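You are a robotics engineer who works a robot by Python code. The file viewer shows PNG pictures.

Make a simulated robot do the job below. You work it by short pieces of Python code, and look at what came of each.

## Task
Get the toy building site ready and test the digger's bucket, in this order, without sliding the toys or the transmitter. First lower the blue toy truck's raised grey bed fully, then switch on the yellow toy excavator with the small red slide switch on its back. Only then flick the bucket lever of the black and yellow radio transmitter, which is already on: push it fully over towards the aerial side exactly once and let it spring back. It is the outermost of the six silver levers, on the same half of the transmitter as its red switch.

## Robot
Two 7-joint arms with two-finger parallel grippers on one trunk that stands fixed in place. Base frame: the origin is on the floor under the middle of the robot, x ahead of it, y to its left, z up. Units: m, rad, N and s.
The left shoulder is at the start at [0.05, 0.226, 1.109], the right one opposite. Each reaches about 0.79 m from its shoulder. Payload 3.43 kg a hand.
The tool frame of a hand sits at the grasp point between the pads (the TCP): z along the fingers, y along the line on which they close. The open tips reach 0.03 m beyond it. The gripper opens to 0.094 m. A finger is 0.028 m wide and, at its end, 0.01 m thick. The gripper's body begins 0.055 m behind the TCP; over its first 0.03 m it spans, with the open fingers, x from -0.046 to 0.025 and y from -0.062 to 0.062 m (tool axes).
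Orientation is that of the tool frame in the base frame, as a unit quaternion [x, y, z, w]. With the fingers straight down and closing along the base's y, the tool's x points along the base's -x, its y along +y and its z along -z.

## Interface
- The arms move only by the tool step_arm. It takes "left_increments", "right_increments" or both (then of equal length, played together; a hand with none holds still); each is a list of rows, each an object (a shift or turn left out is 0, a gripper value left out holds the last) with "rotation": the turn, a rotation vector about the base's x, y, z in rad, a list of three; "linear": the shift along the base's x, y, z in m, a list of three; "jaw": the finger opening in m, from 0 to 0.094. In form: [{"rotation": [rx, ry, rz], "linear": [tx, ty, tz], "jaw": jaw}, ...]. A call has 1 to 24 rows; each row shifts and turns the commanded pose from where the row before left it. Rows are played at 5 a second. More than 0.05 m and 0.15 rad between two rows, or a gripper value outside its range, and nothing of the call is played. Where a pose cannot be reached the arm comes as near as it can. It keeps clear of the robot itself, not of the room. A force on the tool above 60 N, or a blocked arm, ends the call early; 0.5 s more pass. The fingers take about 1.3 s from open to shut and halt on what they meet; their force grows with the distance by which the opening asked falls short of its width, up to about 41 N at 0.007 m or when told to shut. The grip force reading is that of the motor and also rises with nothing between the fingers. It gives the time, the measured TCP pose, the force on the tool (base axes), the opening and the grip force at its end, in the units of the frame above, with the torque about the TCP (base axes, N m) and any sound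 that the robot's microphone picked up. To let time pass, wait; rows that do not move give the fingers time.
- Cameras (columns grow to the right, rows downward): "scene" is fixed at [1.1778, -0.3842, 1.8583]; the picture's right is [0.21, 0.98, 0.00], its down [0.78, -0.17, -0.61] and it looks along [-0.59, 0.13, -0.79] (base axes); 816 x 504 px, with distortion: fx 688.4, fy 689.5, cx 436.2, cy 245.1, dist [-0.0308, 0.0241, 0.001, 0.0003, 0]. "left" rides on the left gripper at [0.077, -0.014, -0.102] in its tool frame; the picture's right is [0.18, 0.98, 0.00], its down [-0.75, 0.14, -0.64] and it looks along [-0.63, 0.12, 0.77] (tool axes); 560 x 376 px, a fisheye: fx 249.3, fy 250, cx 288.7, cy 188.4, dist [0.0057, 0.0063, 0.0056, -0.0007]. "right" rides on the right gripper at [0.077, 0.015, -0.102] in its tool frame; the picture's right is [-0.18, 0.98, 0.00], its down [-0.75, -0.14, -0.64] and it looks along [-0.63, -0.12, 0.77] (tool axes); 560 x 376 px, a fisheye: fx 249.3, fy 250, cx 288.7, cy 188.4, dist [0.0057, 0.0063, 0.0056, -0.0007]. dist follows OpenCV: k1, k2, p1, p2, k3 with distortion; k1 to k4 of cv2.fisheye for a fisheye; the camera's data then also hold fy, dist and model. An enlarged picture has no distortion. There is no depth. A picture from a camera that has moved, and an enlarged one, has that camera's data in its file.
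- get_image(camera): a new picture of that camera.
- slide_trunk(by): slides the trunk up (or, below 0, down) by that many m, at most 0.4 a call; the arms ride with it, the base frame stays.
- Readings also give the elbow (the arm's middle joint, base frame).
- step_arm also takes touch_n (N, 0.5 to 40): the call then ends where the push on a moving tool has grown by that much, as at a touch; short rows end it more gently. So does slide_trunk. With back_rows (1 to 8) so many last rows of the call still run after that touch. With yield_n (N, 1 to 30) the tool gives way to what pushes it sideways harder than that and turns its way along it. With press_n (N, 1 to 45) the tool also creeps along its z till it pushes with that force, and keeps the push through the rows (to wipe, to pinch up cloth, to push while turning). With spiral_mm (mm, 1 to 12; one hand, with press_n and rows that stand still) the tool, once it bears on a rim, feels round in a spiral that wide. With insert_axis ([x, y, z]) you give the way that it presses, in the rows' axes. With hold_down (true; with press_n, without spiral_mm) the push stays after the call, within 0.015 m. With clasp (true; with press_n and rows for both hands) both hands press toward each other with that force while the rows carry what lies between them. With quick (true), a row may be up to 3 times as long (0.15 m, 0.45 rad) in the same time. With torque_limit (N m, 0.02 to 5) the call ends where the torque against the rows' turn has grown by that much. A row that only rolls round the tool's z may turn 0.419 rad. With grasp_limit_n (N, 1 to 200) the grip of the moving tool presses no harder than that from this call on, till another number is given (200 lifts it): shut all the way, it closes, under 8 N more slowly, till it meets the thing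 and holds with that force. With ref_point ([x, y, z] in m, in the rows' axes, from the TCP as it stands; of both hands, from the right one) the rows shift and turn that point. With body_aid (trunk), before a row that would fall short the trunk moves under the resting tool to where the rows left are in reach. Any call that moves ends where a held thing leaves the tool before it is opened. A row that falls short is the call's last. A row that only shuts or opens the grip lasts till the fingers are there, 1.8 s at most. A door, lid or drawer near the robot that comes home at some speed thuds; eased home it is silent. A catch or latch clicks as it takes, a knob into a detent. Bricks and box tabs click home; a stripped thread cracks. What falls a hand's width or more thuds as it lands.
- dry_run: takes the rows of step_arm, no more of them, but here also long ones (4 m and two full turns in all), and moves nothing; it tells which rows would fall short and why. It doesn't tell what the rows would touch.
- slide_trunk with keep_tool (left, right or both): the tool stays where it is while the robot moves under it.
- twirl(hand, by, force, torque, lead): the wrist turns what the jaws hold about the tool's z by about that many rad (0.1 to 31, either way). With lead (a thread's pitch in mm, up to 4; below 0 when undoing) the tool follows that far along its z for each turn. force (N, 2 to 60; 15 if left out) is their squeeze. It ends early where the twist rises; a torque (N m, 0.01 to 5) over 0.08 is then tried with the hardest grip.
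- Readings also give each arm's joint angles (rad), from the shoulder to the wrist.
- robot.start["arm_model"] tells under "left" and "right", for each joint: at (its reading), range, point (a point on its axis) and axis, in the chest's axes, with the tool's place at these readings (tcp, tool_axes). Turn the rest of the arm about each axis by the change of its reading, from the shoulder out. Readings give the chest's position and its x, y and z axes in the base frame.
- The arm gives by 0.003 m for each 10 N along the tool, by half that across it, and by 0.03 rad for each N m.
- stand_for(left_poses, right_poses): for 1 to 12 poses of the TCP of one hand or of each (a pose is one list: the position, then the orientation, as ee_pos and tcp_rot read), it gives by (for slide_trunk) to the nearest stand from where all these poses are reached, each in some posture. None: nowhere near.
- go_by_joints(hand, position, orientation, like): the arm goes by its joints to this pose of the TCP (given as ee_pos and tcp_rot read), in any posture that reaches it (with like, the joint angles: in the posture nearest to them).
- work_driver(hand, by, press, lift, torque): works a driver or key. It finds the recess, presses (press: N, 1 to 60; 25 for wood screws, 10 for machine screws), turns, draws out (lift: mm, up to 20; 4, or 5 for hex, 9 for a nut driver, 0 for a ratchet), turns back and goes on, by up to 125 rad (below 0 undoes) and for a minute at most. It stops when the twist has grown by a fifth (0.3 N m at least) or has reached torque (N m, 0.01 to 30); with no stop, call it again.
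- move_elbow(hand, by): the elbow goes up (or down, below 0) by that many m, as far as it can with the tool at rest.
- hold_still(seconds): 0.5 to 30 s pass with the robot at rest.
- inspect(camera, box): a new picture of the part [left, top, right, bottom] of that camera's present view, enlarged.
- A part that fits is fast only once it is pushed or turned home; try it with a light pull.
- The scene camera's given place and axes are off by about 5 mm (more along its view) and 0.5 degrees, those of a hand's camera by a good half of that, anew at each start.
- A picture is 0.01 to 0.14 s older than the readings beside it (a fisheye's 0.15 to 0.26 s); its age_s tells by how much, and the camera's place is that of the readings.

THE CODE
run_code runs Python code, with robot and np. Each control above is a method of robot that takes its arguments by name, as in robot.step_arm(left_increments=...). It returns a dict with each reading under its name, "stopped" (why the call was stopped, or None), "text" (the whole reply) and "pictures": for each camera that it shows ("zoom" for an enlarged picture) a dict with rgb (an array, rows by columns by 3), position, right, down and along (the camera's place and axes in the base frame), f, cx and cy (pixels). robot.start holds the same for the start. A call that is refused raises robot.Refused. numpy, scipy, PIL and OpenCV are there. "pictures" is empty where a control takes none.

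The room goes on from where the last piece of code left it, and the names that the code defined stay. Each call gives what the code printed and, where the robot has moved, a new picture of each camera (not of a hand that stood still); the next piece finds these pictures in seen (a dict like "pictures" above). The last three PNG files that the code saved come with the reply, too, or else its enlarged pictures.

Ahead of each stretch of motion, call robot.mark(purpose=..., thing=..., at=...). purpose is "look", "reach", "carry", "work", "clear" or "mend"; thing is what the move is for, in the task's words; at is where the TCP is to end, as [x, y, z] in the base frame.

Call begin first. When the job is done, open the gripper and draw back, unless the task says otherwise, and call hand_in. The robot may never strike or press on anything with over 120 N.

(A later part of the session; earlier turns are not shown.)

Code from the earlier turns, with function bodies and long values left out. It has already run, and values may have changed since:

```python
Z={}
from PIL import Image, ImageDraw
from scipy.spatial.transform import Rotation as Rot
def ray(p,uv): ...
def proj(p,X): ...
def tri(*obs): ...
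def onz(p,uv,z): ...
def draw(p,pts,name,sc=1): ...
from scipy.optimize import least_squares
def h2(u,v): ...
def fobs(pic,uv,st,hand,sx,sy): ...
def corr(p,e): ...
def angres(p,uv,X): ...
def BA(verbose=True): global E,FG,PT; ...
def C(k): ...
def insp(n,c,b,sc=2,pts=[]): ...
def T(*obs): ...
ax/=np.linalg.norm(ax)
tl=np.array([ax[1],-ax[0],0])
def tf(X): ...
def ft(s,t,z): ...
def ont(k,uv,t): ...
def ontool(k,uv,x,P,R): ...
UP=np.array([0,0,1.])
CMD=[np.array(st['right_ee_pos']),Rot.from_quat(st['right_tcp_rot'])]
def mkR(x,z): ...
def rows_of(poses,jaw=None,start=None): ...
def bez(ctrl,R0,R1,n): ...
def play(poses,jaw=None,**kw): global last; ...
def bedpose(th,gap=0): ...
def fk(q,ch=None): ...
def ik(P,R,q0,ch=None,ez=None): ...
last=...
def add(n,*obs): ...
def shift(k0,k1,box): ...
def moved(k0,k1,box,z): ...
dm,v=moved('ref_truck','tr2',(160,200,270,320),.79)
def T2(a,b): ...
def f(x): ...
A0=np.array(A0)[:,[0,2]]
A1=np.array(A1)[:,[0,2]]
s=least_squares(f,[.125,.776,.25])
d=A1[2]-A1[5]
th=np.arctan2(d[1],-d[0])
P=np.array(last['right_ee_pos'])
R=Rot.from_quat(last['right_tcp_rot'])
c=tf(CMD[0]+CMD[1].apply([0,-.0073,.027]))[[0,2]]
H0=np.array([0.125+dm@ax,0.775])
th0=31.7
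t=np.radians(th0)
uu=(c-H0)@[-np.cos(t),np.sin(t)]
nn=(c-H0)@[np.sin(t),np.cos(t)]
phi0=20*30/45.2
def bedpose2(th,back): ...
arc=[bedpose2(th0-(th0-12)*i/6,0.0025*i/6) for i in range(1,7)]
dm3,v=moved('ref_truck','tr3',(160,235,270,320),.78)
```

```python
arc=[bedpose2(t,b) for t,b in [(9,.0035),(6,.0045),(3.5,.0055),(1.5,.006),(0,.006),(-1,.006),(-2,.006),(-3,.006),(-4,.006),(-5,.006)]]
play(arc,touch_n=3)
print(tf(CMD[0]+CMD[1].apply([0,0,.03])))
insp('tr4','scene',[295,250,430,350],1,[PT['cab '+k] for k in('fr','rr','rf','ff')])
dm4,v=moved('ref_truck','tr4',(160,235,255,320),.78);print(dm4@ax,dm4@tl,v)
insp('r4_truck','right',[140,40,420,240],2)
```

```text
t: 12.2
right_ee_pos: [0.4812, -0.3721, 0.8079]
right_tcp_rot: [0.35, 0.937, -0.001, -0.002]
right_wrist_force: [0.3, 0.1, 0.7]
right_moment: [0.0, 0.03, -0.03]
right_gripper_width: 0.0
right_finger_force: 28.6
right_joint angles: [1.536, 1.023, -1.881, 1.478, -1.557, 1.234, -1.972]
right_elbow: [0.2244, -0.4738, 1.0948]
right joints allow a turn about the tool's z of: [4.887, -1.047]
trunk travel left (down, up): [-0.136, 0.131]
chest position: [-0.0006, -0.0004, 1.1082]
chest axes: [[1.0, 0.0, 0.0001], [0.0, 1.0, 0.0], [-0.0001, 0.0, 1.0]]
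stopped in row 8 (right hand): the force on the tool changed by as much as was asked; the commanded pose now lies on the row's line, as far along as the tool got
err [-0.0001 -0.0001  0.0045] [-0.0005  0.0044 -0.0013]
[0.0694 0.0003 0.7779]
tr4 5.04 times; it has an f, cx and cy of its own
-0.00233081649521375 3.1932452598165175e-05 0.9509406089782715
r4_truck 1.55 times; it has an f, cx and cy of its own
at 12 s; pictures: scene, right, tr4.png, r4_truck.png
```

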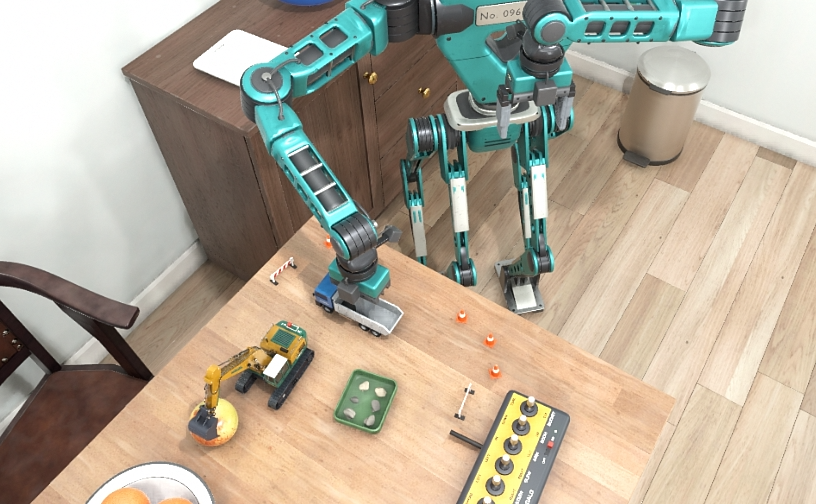

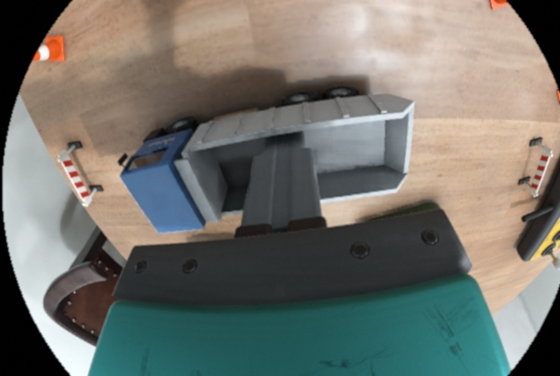

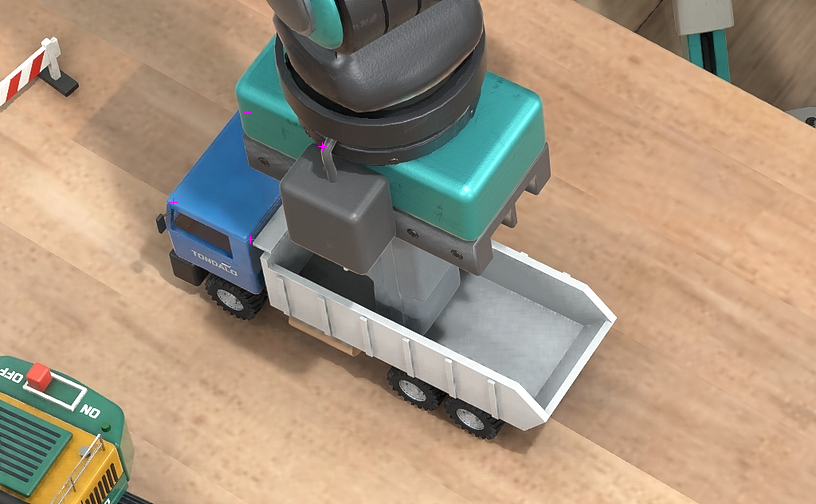

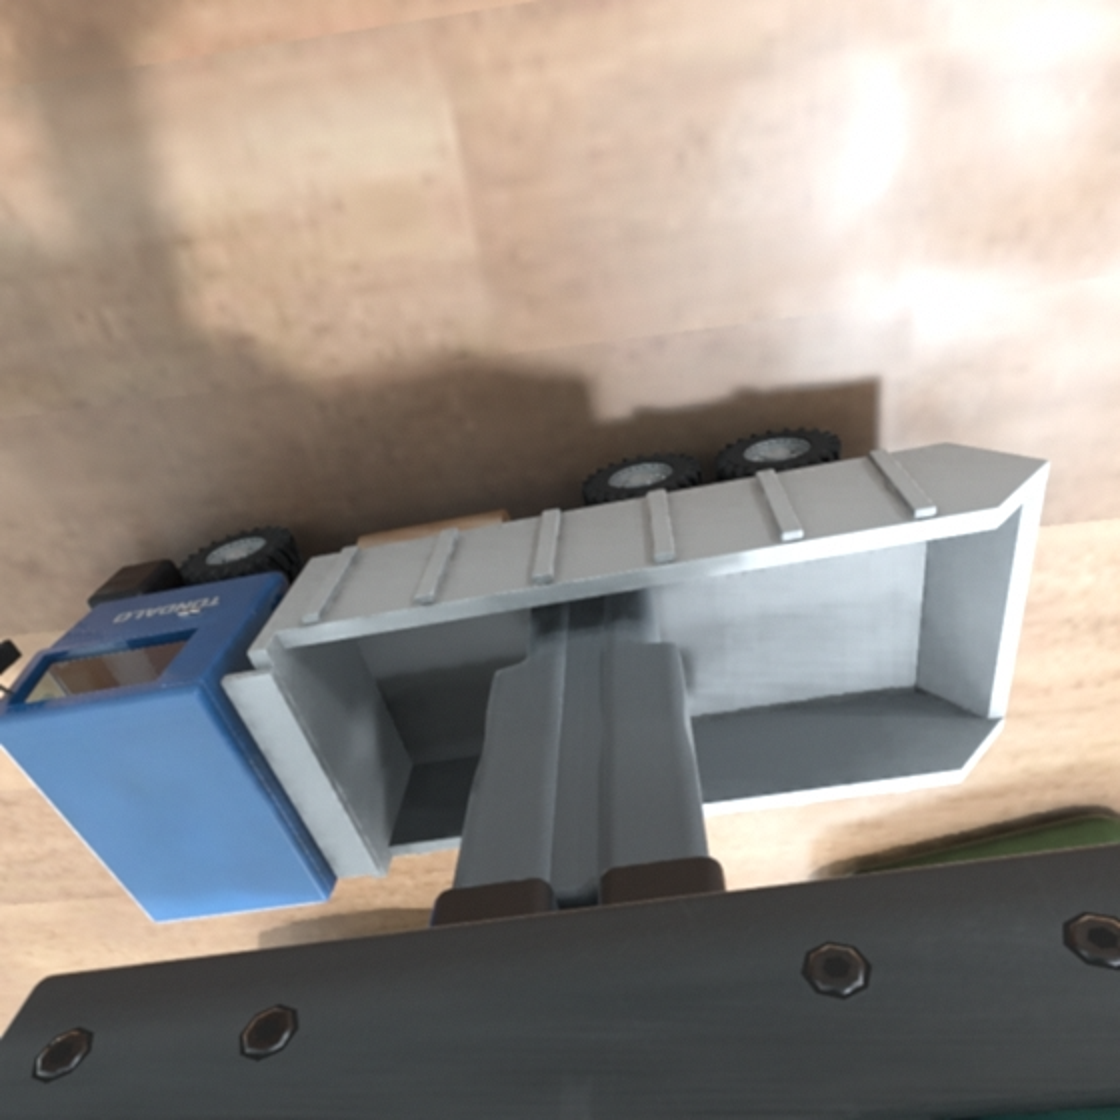

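```python
print(ont('r4_truck',(309,557),-.0246),ont('r4_truck',(945,443),-.0246))
d=PT['grill2']-PT['grill1']+PT['grill3']-PT['grill4'];d[2]=0;sd=d/np.linalg.norm(d);rear=np.array([-sd[1],sd[0],0]);print(np.degrees(np.arctan2(sd[1],sd[0])))
K=PT['knob'].copy()
def ef(X): return np.array([(X-K)@sd,(X-K)@rear,X[2]])
def fe(a,r,z): return np.array([K[0],K[1],z])+a*sd+r*rear
for n in ['knob','led','frame_on_r','frame_on_f','grill1','grill2','pipe']: print(n,ef(PT[n]))
def T3(a,b): X,e=tri((C('sw'),a),(C('r1_sw'),h2(*b)));return ef(X),e
for n,a,b in [('rail L top',(152,163),(123,565)),('rail L foot',(163,203),(168,508)),('rail R top',(513,330),(668,577)),('frame off f',(324,212),(315,420)),('yellow L',(172,186),(148,478)),('yellow R',(552,364),(730,490)),('green R',(557,353),(728,446))]: print(n,*T3(a,b))
print('frame off r',ef(onz(C('r1_sw'),h2(291,338),.811)))
for uv in[(358,150),(391,167),(364,200),(331,183)]:print('knob top',ef(onz(C('sw'),uv,.8171)))
for uv in[(471,222),(444,258)]:print('inner',ef(onz(C('sw'),uv,.811)))
print('stick top',ef(np.array([0.6409,-0.6057,0.9517])))
insp('ref_exc','scene',[175,305,335,455],1)
```

```text
[ 0.0217 -0.0246  0.7778] [ 0.1296 -0.0246  0.7793]
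51.98678779531716
knob [0.     0.     0.8171]
led [ 0.0303 -0.0052  0.811 ]
frame_on_r [0.0161 0.0046 0.8107]
frame_on_f [ 0.0164 -0.0047  0.8113]
grill1 [-0.0117 -0.0144  0.8149]
grill2 [ 0.0231 -0.014   0.8148]
pipe [-0.0164 -0.045   0.8257]
rail L top [-0.0242 -0.0138  0.823 ] [0.0001 0.0001]
rail L foot [-0.0244 -0.0142  0.8129] [0.0001 0.0001]
rail R top [ 0.0355 -0.014   0.8228] [0. 0.]
frame off f [-0.0044 -0.0046  0.8112] [0.0002 0.0002]
yellow L [-0.0254 -0.0109  0.8123] [0.0002 0.0002]
yellow R [ 0.0384 -0.0117  0.8122] [0.0001 0.0001]
green R [ 0.0373 -0.0088  0.8093] [0.0004 0.0004]
frame off r [-0.0041  0.0047  0.811 ]
knob top [-0.0026  0.0033  0.8171]
knob top [0.0031 0.0031 0.8171]
knob top [ 0.0027 -0.0031  0.8171]
knob top [-0.003  -0.0029  0.8171]
inner [0.0153 0.0031 0.811 ]
inner [ 0.0151 -0.0035  0.811 ]
stick top [ 0.0037 -0.1673  0.9517]
ref_exc 3.34 times; it has an f, cx and cy of its own
at 12 s; pictures: ref_exc.png
```

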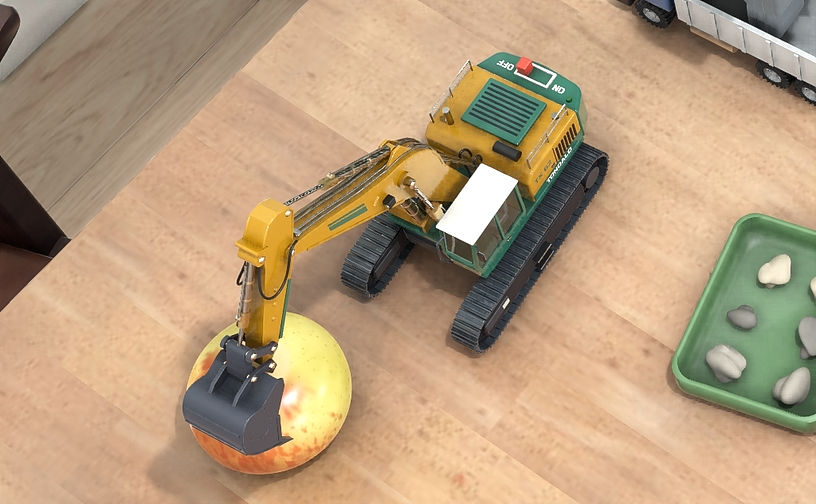

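```python
Rs=mkR(rear,-UP);Ps=fe(-0.0185,0.0078,0.8132+0.03)
p3=bez([CMD[0],CMD[0]+[0,0,.06],CMD[0]+[0,0,.11],Ps+[0,0,.065],Ps+[0,0,.035],Ps],CMD[1],Rs,16)
for p,r in p3: q=p+r.apply([0,0,.03]);print(tf(q),ef(q))
d=robot.dry_run(right_increments=rows_of(p3));print(d['text'])
if 'would fall short' not in d['text']:
    robot.mark(purpose='reach',thing="small red slide switch of the yellow toy excavator",at=[float(v) for v in Ps])
    play(p3)
    P=np.array(last['right_ee_pos']);R=Rot.from_quat(last['right_tcp_rot']);print(ef(P+R.apply([0,0,.03])))
    insp('r5_sw','right',[255,95,375,215],2,list(PT.values())+[P+R.apply([.0137,y,.03]) for y in(-.0103,0,.0103)])
    insp('sw5','scene',[262,305,322,350],1,list(PT.values()))
    insp('tr5','scene',[295,250,430,350],1)
```

```text
[0.0694 0.0003 0.7801] [0.0893 0.1025 0.7801]
[0.0693 0.0003 0.7867] [0.0893 0.1025 0.7867]
[0.0691 0.0006 0.7974] [0.089  0.1022 0.7974]
[0.0679 0.0018 0.8117] [0.0878 0.1011 0.8117]
[0.0642 0.0054 0.8285] [0.0839 0.0977 0.8285]
[0.0559 0.0134 0.8447] [0.0752 0.0901 0.8447]
[0.0431 0.0259 0.8569] [0.0618 0.0783 0.8569]
[0.0276 0.0409 0.8635] [0.0456 0.0641 0.8635]
[0.0115 0.0566 0.8652] [0.0287 0.0492 0.8652]
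[-0.004   0.0716  0.8626] [0.0125 0.035  0.8626]
[-0.0175  0.0847  0.8559] [-0.0017  0.0226  0.8559]
[-0.0274  0.0943  0.8452] [-0.012   0.0135  0.8452]
[-0.0322  0.099   0.8326] [-0.0171  0.009   0.8326]
[-0.0334  0.1002  0.822 ] [-0.0184  0.0079  0.822 ]
[-0.0335  0.1003  0.8154] [-0.0185  0.0078  0.8154]
[-0.0335  0.1003  0.8132] [-0.0185  0.0078  0.8132]
every row is in reach
t: 15.6
right_ee_pos: [0.4892, -0.5148, 0.844]
right_tcp_rot: [0.324, 0.946, -0.001, 0.002]
right_wrist_force: [0.4, 0.4, -0.2]
right_moment: [-0.01, -0.01, -0.01]
right_gripper_width: 0.0
right_finger_force: 27.8
right_joint angles: [1.557, 1.108, -1.827, 1.103, -1.457, 1.325, -2.501]
right_elbow: [0.2038, -0.4897, 1.1024]
right joints allow a turn about the tool's z of: [5.411, -0.524]
trunk travel left (down, up): [-0.136, 0.131]
chest position: [-0.0001, 0.0012, 1.1088]
chest axes: [[1.0, 0.0, 0.0], [0.0, 1.0, 0.0], [0.0, 0.0, 1.0]]
err [-0.0001  0.0006  0.0008] [-0.0032 -0.0031  0.0035]
[-0.0181  0.0081  0.814 ]
r5_sw 4.31 times; it has an f, cx and cy of its own
sw5 11.16 times; it has an f, cx and cy of its own
tr5 5.04 times; it has an f, cx and cy of its own
at 16 s; pictures: scene, right, r5_sw.png, sw5.png, tr5.png
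```

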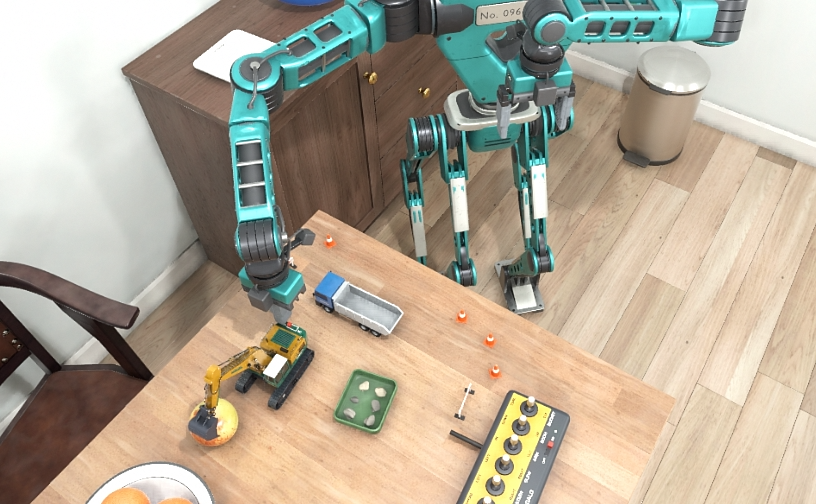

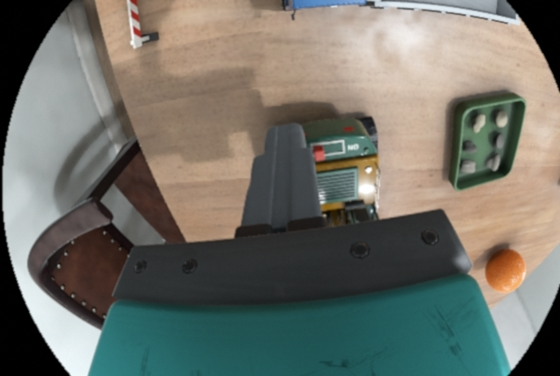

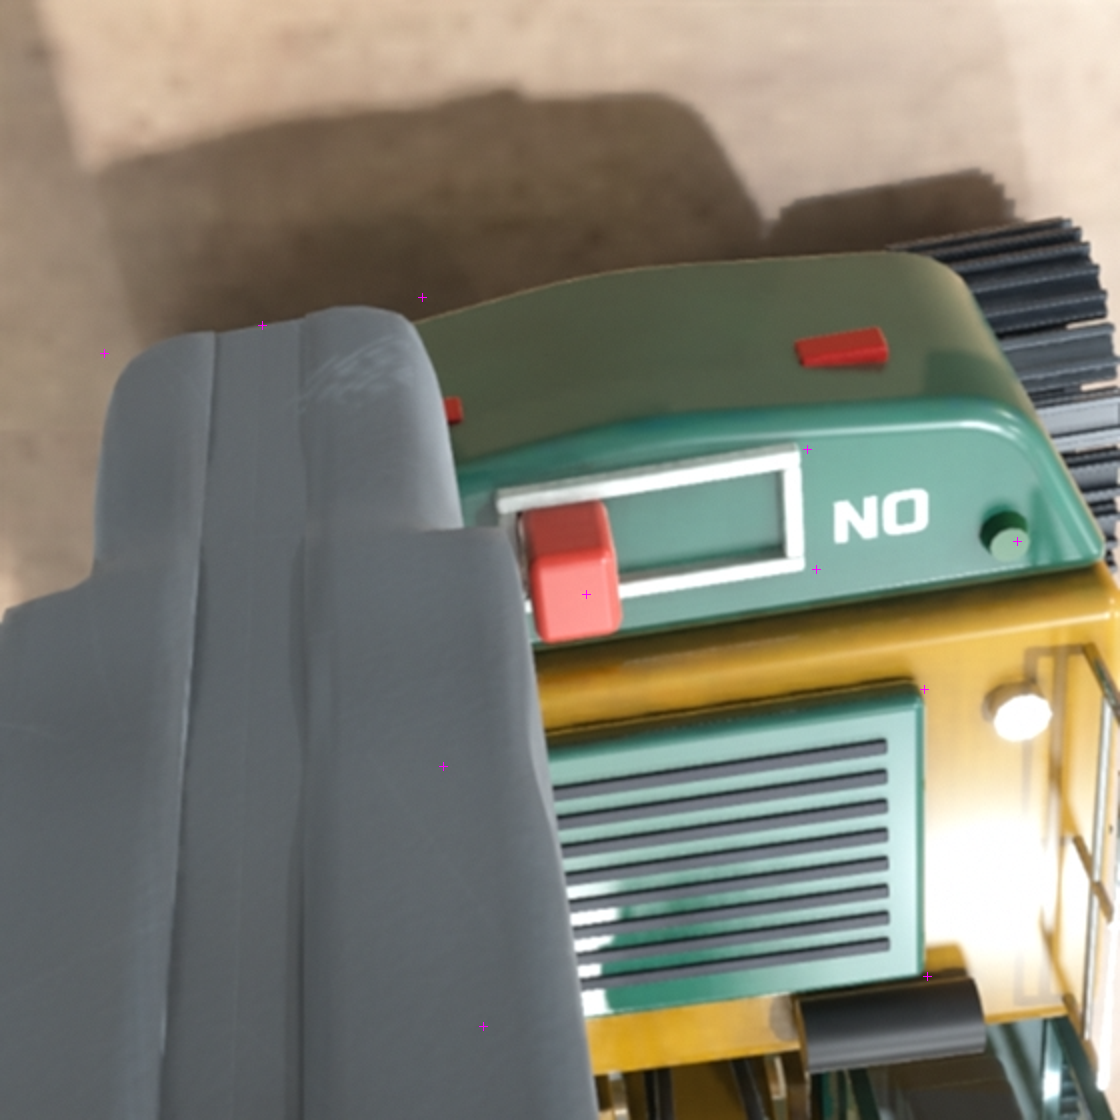

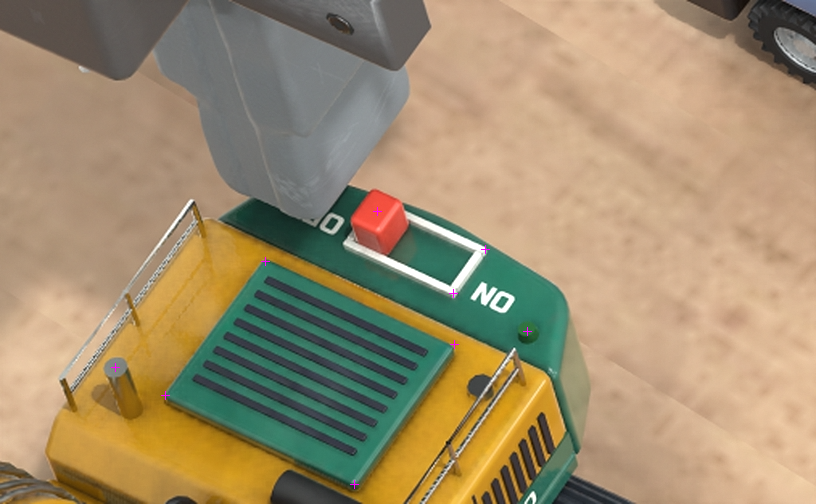

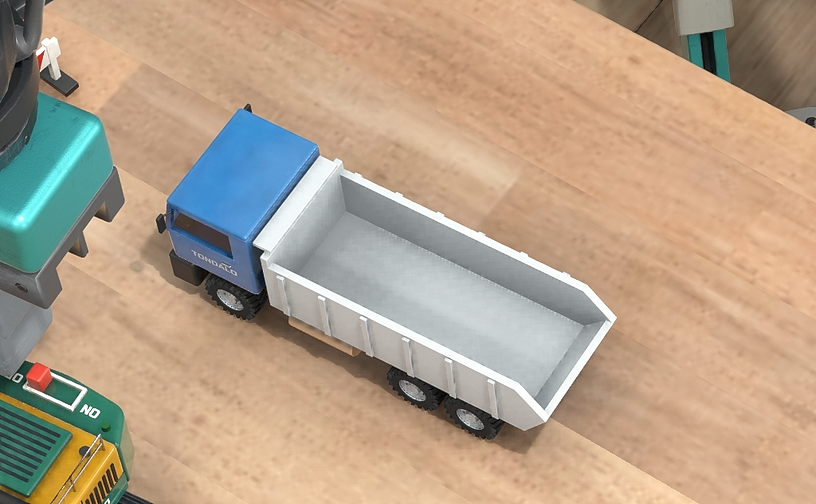

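```python
zc=0.8122+0.03
robot.mark(purpose='work',thing="small red slide switch of the yellow toy excavator",at=[float(v) for v in fe(-0.0015,0.0076,zc)])
play([(fe(a,0.0076,zc),Rs) for a in(-.016,-.0135,-.0115,-.0095)],touch_n=4)
print(ef(np.array(last['right_ee_pos'])-[0,0,.03]))
insp('sw6','scene',[262,305,322,350],1,list(PT.values()))
de,v=moved('sw5','sw6',(170,300,430,480),.815);print(de,v)
if not last['stopped'] and np.linalg.norm(de)<0.0008:
    play([(fe(a,0.0076,zc),Rs) for a in(-.0072,-.005,-.003,-.0017)],touch_n=3)
    print(ef(np.array(last['right_ee_pos'])-[0,0,.03]))
    insp('sw7','scene',[262,305,322,350],1,list(PT.values()))
    de,v=moved('sw5','sw7',(170,300,430,480),.815);print(de,v)
insp('r7_sw','right',[255,95,375,215],2)
```

```text
t: 16.7
right_ee_pos: [0.4953, -0.5079, 0.843]
right_tcp_rot: [0.323, 0.946, -0.001, 0.002]
right_wrist_force: [-1.5, -0.1, -0.3]
right_moment: [0.01, 0.03, 0.01]
right_gripper_width: 0.0
right_finger_force: 28.6
right_joint angles: [1.552, 1.086, -1.824, 1.094, -1.457, 1.325, -2.487]
right_elbow: [0.2089, -0.4864, 1.1012]
right joints allow a turn about the tool's z of: [5.411, -0.524]
trunk travel left (down, up): [-0.136, 0.131]
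chest position: [-0.0001, 0.0013, 1.1088]
chest axes: [[1.0, 0.0, 0.0], [0.0, 1.0, -0.0001], [0.0, 0.0001, 1.0]]
err [0.0003 0.0005 0.0008] [-0.0032 -0.0031  0.0054]
[-0.0089  0.0077  0.813 ]
sw6 11.16 times; it has an f, cx and cy of its own
[0.0018 0.0015 0.    ] 0.8721098899841309
r7_sw 4.31 times; it has an f, cx and cy of its own
at 17 s; pictures: scene, right, sw6.png, r7_sw.png
```

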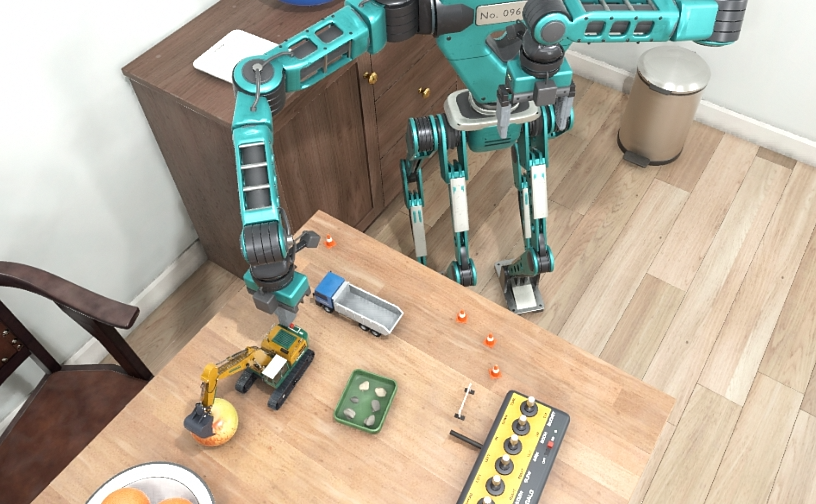

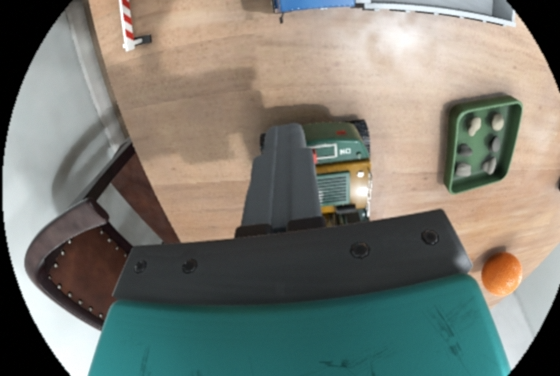

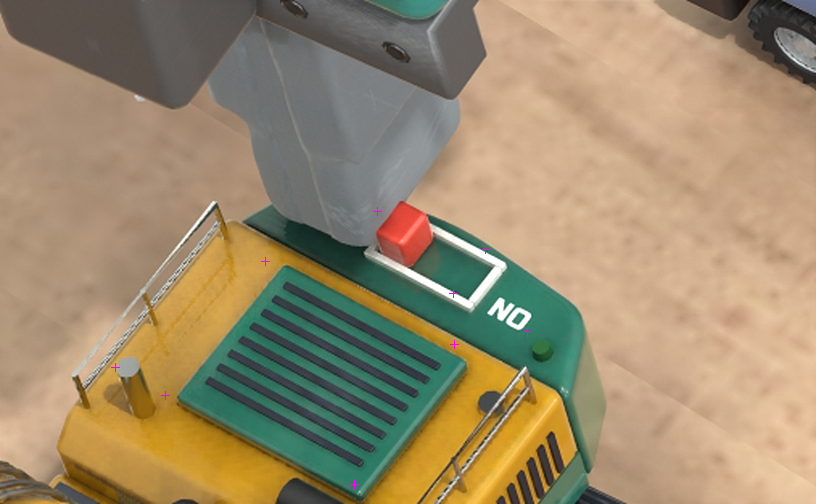

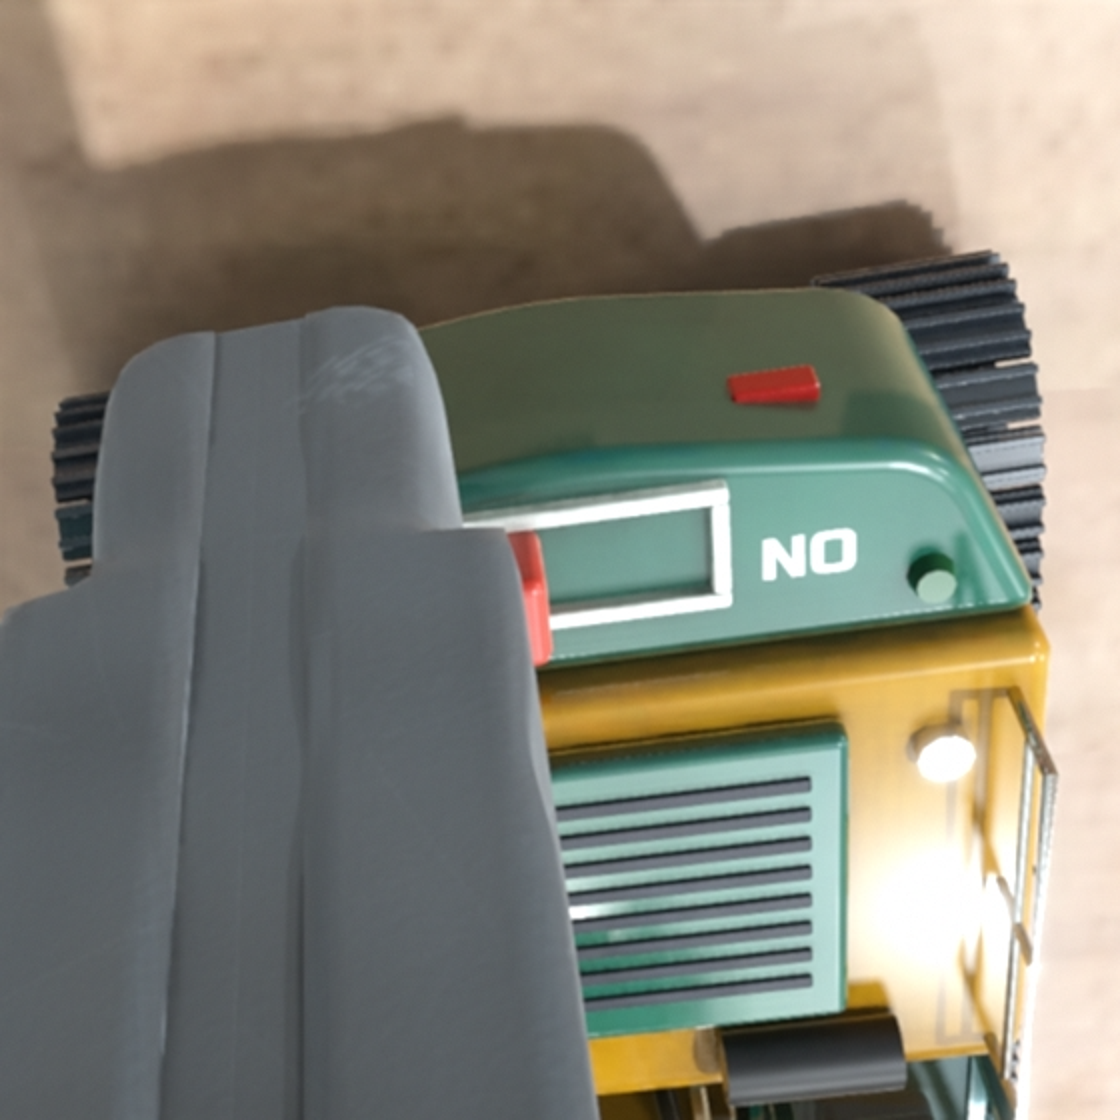

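```python
insp('exc6','scene',[175,305,335,455],1)
for n,b,z in [('track front near',(448,285,520,355),.76),('track rear',(578,145,612,215),.76),('track front far',(338,240,400,300),.76),('roof',(440,165,520,245),.827),('bucket',(184,345,275,440),.85),('grill',(462,80,545,145),.815)]:
    de,v=moved('ref_exc','exc6',b,z);print(n,round(de@sd,4),round(de@rear,4),round(v,2))
a=np.array(Z['ref_exc']['rgb']).astype(float);b=np.array(Z['exc6']['rgb']).astype(float)
Image.fromarray(np.stack([a.mean(2),b.mean(2),b.mean(2)],2).astype(np.uint8)).resize((1632,1008),Image.BICUBIC).save('diff.png')
```

```text
exc6 3.34 times; it has an f, cx and cy of its own
track front near 0.0002 -0.001 0.92
track rear 0.0008 -0.0009 0.95
track front far 0.0 -0.0 0.96
roof -0.0004 -0.0016 0.94
bucket -0.008 -0.0003 0.82
grill 0.002 -0.0005 0.78
at 17 s; pictures: exc6.png, diff.png
```

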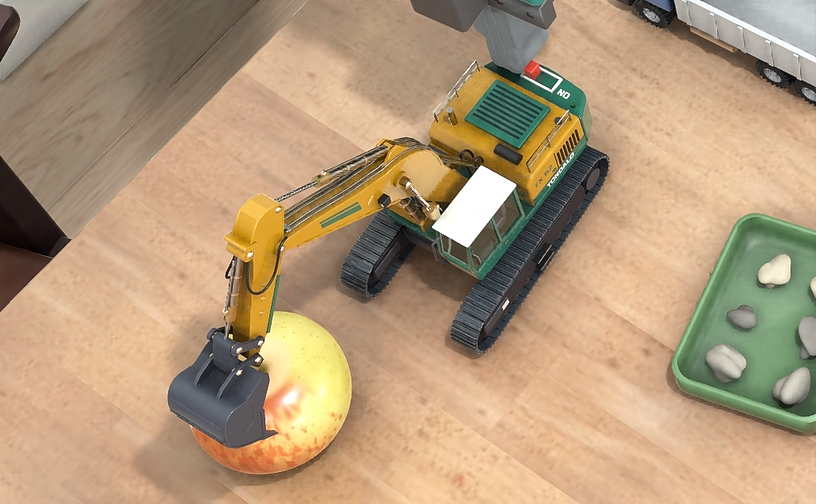

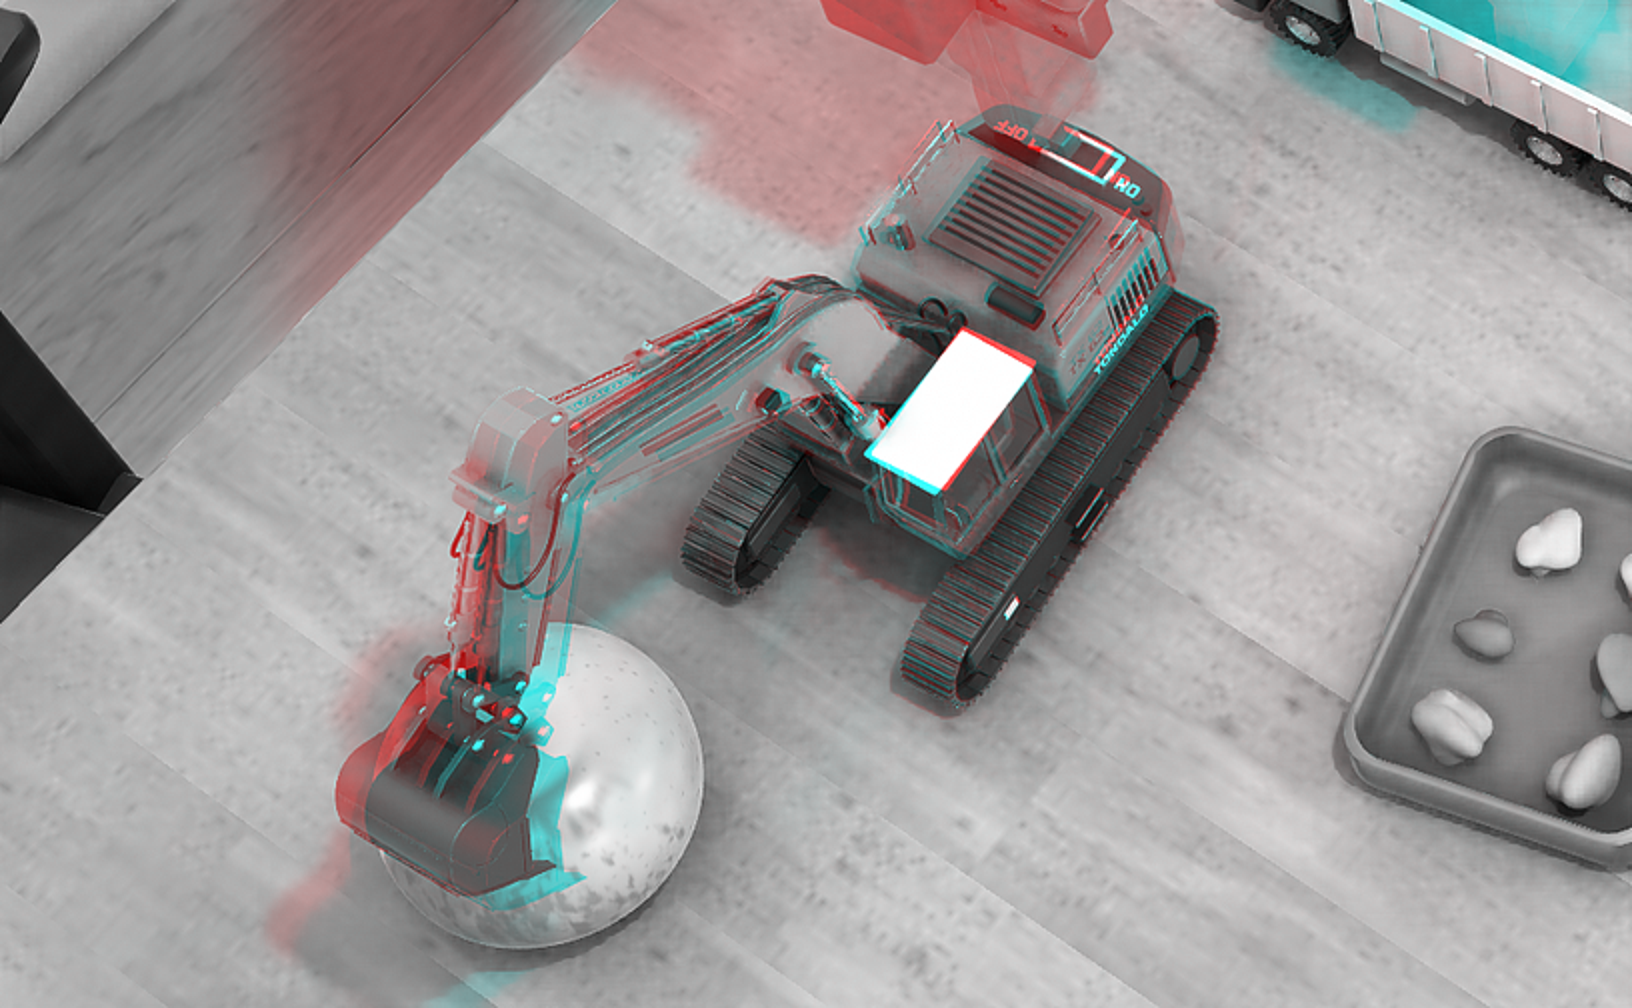

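```python
r=robot.hold_still(seconds=0.8);print(r['text'])
insp('sw8','scene',[262,305,322,350],2)
insp('exc8','scene',[175,305,335,455],1)
for n,b,z in [('track front near',(448,285,520,355),.76),('track rear',(578,145,612,215),.76),('bucket',(184,345,275,440),.85)]:
    de,v=moved('ref_exc','exc8',b,z);print(n,round(de@sd,4),round(de@rear,4),round(v,2))
print('sprocket',ef(tri((C('ref_exc'),(591,177)),(C('r1_sw'),h2(990,292)))[0]))
for uv in[(478,345),(365,293),(608,165)]: print(ef(onz(C('ref_exc'),uv,.757)))
```

```text
t: 17.5
left_ee_pos: [0.3442, -0.038, 1.0725]
left_tcp_rot: [0.0, 1.0, -0.001, 0.0]
left_wrist_force: [0.1, 0.3, 0.1]
left_mean force: [-0.23, -0.24, -0.12]
left_moment: [0.01, 0.02, -0.01]
left_gripper_width: 0.0943
left_finger_force: 0.0
left_joint angles: [1.934, 0.155, -1.45, 1.703, -1.189, 1.689, -1.548]
left_elbow: [0.3333, 0.2515, 1.2182]
right_ee_pos: [0.4954, -0.5081, 0.8429]
right_tcp_rot: [0.323, 0.946, 0.0, 0.003]
right_wrist_force: [0.0, -0.2, 0.6]
right_mean force: [-0.48, 0.07, -0.16]
right_moment: [-0.04, 0.03, 0.0]
right_gripper_width: 0.0
right_finger_force: 28.6
right_joint angles: [1.552, 1.086, -1.824, 1.093, -1.456, 1.323, -2.489]
right_elbow: [0.2089, -0.4864, 1.1012]
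trunk travel left (down, up): [-0.136, 0.131]
chest position: [-0.0001, 0.0012, 1.1088]
chest axes: [[1.0, 0.0, 0.0], [0.0, 1.0, 0.0], [0.0, 0.0, 1.0]]
sw8 11.16 times; it has an f, cx and cy of its own
exc8 3.34 times; it has an f, cx and cy of its own
track front near 0.0002 -0.001 0.92
track rear 0.0008 -0.0009 0.95
bucket -0.0081 -0.0004 0.81
sprocket [ 0.0465 -0.0208  0.7646]
[ 0.0431 -0.1253  0.757 ]
[-0.0261 -0.1271  0.757 ]
[ 0.047  -0.0075  0.757 ]
at 18 s; pictures: scene, sw8.png, exc8.png
```

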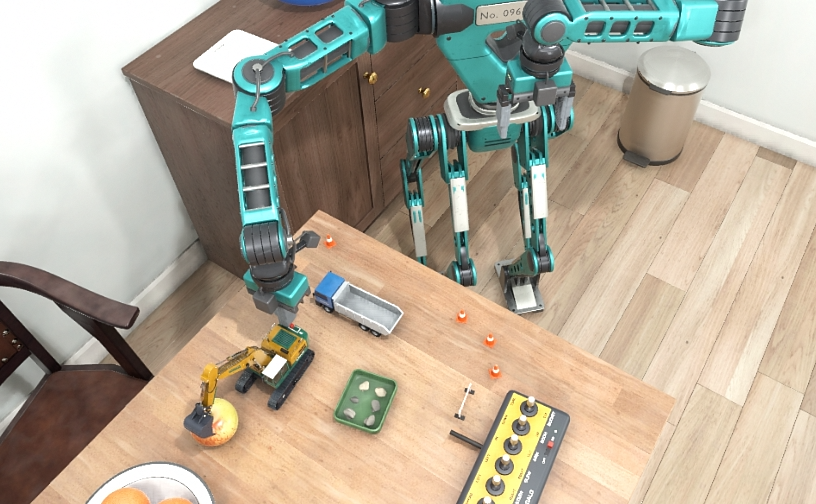

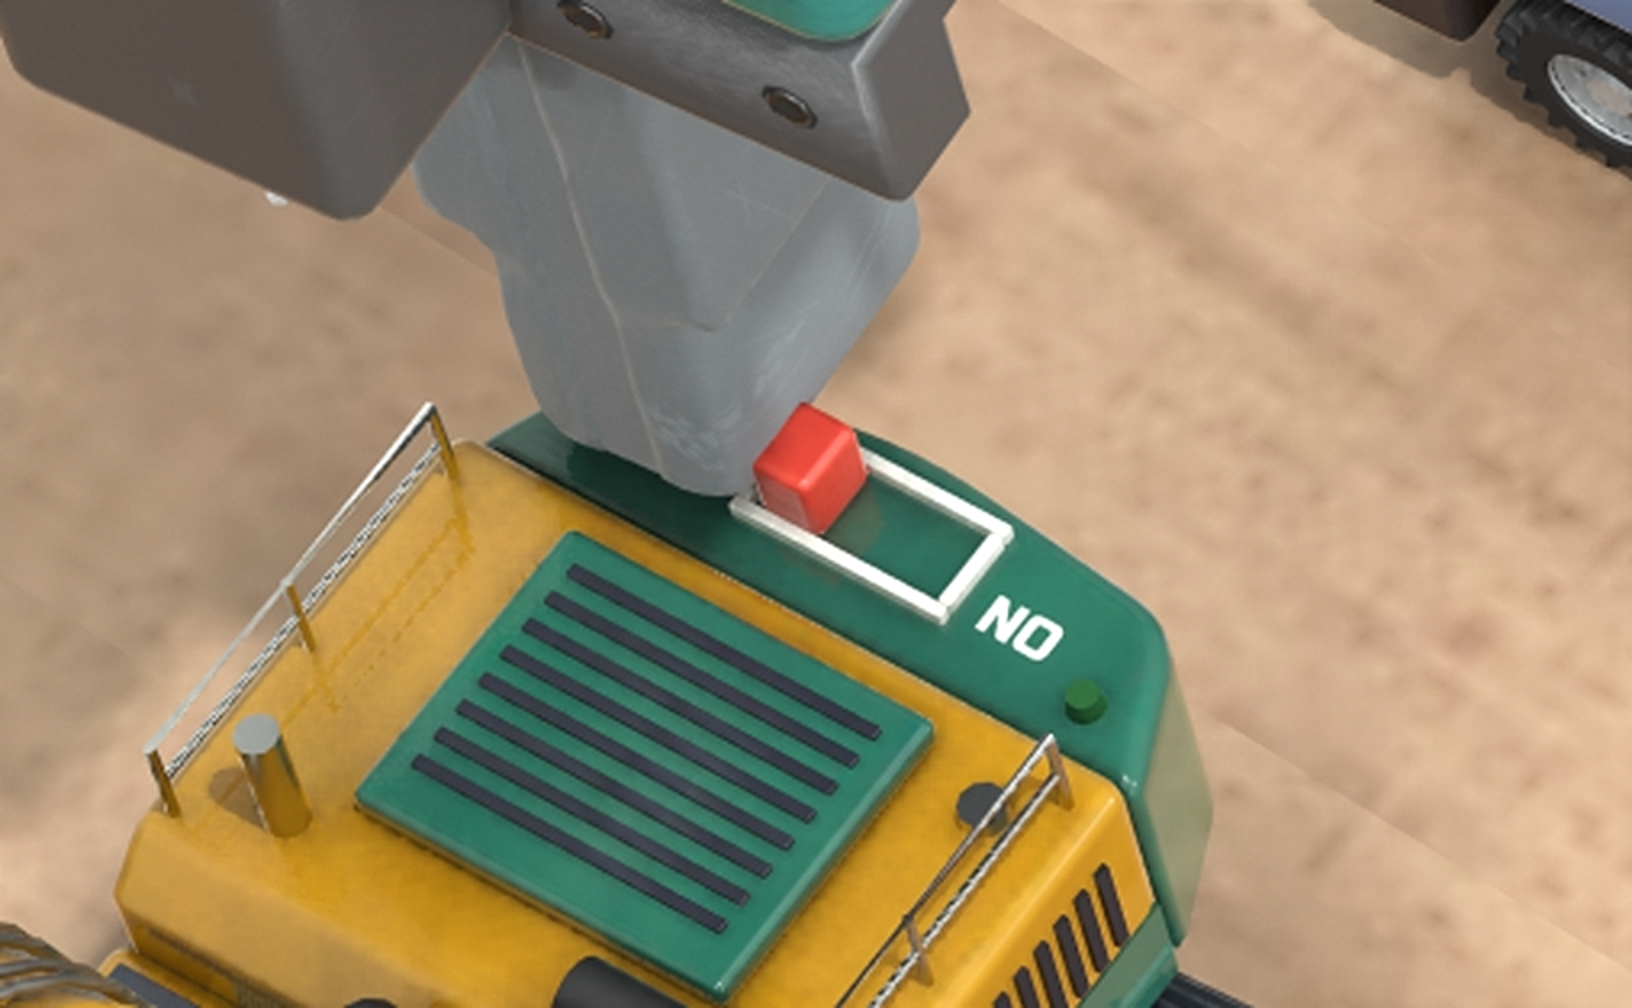

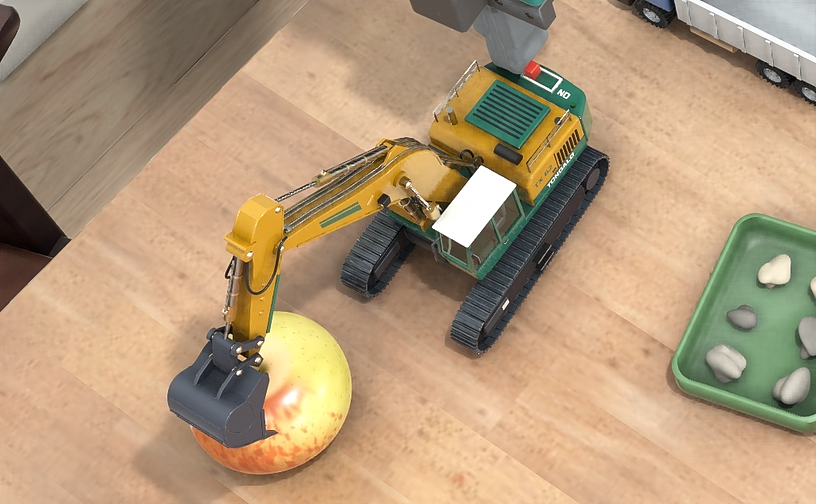

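```python
for uv in[(1103,560),(1060,485),(1025,422),(990,400),(880,402),(630,425)]: print(ef(onz(C('r5_sw'),h2(*uv),.809)))
for uv in[(557,355),(572,275),(555,255),(480,215)]: print('s',ef(onz(C('sw'),uv,.809)))
for uv in[(733,447),(650,335),(620,320)]: print('r1',ef(onz(C('r1_sw'),h2(*uv),.809)))
print('bottom',T3((587,446),(818,312)),T3((599,372),(735,200)))
def bodypose(k,uvs):
    A=np.array([PT[n] for n in uvs]);Bq=np.array([onz(C(k),uv,PT[n][2]) for n,uv in uvs.items()])
    a=A-A.mean(0);b=Bq-Bq.mean(0);ang=np.arctan2((a[:,0]*b[:,1]-a[:,1]*b[:,0]).sum(),(a[:,:2]*b[:,:2]).sum())
    Rz=Rot.from_rotvec([0,0,ang]);K2=Rz.apply(K-A.mean(0))+Bq.mean(0);print('yaw',np.degrees(ang),'origin',ef(K2),'res',np.abs(Rz.apply(a)-b).max());return K2,Rz
K2,Rz=bodypose('sw8',{'grill1':h2(570,531),'grill2':h2(932,724),'grill3':h2(720,992),'grill4':h2(356,798),'pipe':h2(257,733),'led':h2(1083,695),'frame_on_r':h2(1012,530),'frame_on_f':h2(945,616)})
print(ef(onz(C('sw8'),h2(806,445),.8171)))
```

```text
[ 0.0369 -0.0092  0.809 ]
[ 0.0336 -0.0024  0.809 ]
[0.0311 0.003  0.809 ]
[0.0287 0.0051 0.809 ]
[0.0214 0.0063 0.809 ]
[0.0046 0.0077 0.809 ]
s [ 0.0369 -0.0088  0.809 ]
s [0.0318 0.003  0.809 ]
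s [0.0279 0.0047 0.809 ]
s [0.0148 0.0055 0.809 ]
r1 [ 0.0381 -0.009   0.809 ]
r1 [0.0329 0.0035 0.809 ]
r1 [0.0303 0.0052 0.809 ]
bottom (array([ 0.0381, -0.0094,  0.7855]), array([0., 0.])) (array([0.0319, 0.0023, 0.7836]), array([0.0004, 0.0004]))
yaw -3.0775218265764153 origin [ 0.0041 -0.0001  0.8171] res 0.00034816570916432806
[0.0047 0.0002 0.8171]
at 18 s; pictures: none, as the robot has not moved
```

```python
def pinch(K2,Rz,ak,gap=0.,dz=0.):
    s_,r_=Rz.apply(sd),Rz.apply(rear)
    N=np.array([ak-0.003,0.8168]);F=np.array([0.0378,0.8085]);d=F-N;L=np.linalg.norm(d)
    be=np.arctan2(-d[1],d[0])+np.arcsin(0.0015/L)
    y=np.array([np.cos(be),-np.sin(be)]);z=np.array([-np.sin(be),-np.cos(be)]);w=d@y
    c=N+y*w/2+z*(0.0036-0.03)
    R=mkR(r_,z[0]*s_+z[1]*UP)
    return np.array([K2[0],K2[1],c[1]+dz])+c[0]*s_+0.0052*r_,R,w+gap
Kmid=fe(0.0026,0,K[2]);Rmid=Rot.from_rotvec([0,0,np.radians(-1.8)])
Pa,Ra,wa=pinch(Kmid,Rmid,0,0.011,0.012);print(ef(Pa),wa)
poses=[(fe(a,0.0076,zc+dz),Rs) for a,dz in[(-.0107,0),(-.0122,0),(-.0137,.0005),(-.0143,.004),(-.013,.009),(-.0105,.012)]]
jaws=[0.]*6
P0=poses[-1][0];rv=(Ra*Rs.inv()).as_rotvec()
for s in(.14,.33,.55,.76,.92,1):
    poses.append((P0+(Pa-P0)*s,Rot.from_rotvec(rv*s)*Rs));jaws.append(wa*s)
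for (p,r),w in zip(poses,jaws): print(ef(p+r.apply([0,-w/2,.03])),ef(p+r.apply([0,w/2,.03])))
def play2(poses,jaws,**kw):
    global last
    rows=rows_of(poses)
    for r_,j in zip(rows,jaws): r_['jaw']=float(j)
    last=robot.step_arm(right_increments=rows,**kw)
    CMD[:]=[np.array(last['right_ee_pos']),Rot.from_quat(last['right_tcp_rot'])] if last['stopped'] else list(poses[-1])
    print('\n'.join(l for l in last['text'].split('\n') if not l.startswith(('left','chest','trunk'))))
    print('err',np.array(last['right_ee_pos'])-poses[-1][0],(Rot.from_quat(last['right_tcp_rot'])*poses[-1][1].inv()).as_rotvec())
d=robot.dry_run(right_increments=rows_of(poses+[pinch(Kmid,Rmid,0)[:2],pinch(Kmid,Rmid,.012)[:2]]));print(d['text'])
if 'would fall short' not in d['text']:
    robot.mark(purpose='reach',thing="small red slide switch of the yellow toy excavator",at=[float(v) for v in pinch(Kmid,Rmid,0)[0]])
    play2(poses,jaws)
    insp('sw9','scene',[262,305,322,350],2,list(PT.values()))
    insp('exc9','scene',[175,305,335,455],1)
    insp('r9_sw','right',[205,95,365,235],2,list(PT.values()))
    for n,b,z in [('track front near',(448,285,520,355),.76),('track rear',(578,145,612,215),.76),('bucket',(184,345,275,440),.85)]:
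        de,v=moved('ref_exc','exc9',b,z);print(n,round(de@sd,4),round(de@rear,4),round(v,2))
```

```text
[0.0262 0.0045 0.8496] 0.05260865294623222
[-0.0107  0.0076  0.8122] [-0.0107  0.0076  0.8122]
[-0.0122  0.0076  0.8122] [-0.0122  0.0076  0.8122]
[-0.0137  0.0076  0.8127] [-0.0137  0.0076  0.8127]
[-0.0143  0.0076  0.8162] [-0.0143  0.0076  0.8162]
[-0.013   0.0076  0.8212] [-0.013   0.0076  0.8212]
[-0.0105  0.0076  0.8242] [-0.0105  0.0076  0.8242]
[-0.01    0.0072  0.8237] [-0.0027  0.0072  0.8234]
[-0.0094  0.0067  0.8234] [0.0079 0.0065 0.8221]
[-0.0086  0.0062  0.8238] [0.0201 0.0057 0.82  ]
[-0.0077  0.0058  0.8248] [0.0317 0.0049 0.8176]
[-0.0069  0.0056  0.8259] [0.0404 0.0042 0.8154]
[-0.0064  0.0055  0.8266] [0.0447 0.0039 0.8143]
every row is in reach
t: 20.2
right_ee_pos: [0.5182, -0.4809, 0.8496]
right_tcp_rot: [0.337, 0.934, -0.111, -0.037]
right_wrist_force: [0.1, 0.9, 0.1]
right_moment: [0.0, 0.01, 0.02]
right_gripper_width: 0.0526
right_finger_force: 0.1
right_joint angles: [1.574, 0.874, -1.881, 0.965, -1.564, 1.478, -2.353]
right_elbow: [0.2588, -0.4477, 1.1046]
right joints allow a turn about the tool's z of: [5.236, -0.524]
err [-0.0012  0.0013  0.    ] [-0.0019 -0.0058  0.003 ]
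sw9 11.16 times; it has an f, cx and cy of its own
exc9 3.34 times; it has an f, cx and cy of its own
r9_sw 3.22 times; it has an f, cx and cy of its own
track front near 0.0002 -0.001 0.92
track rear 0.0008 -0.0009 0.95
bucket -0.0081 -0.0004 0.81
at 20 s; pictures: scene, right, sw9.png, exc9.png, r9_sw.png
```

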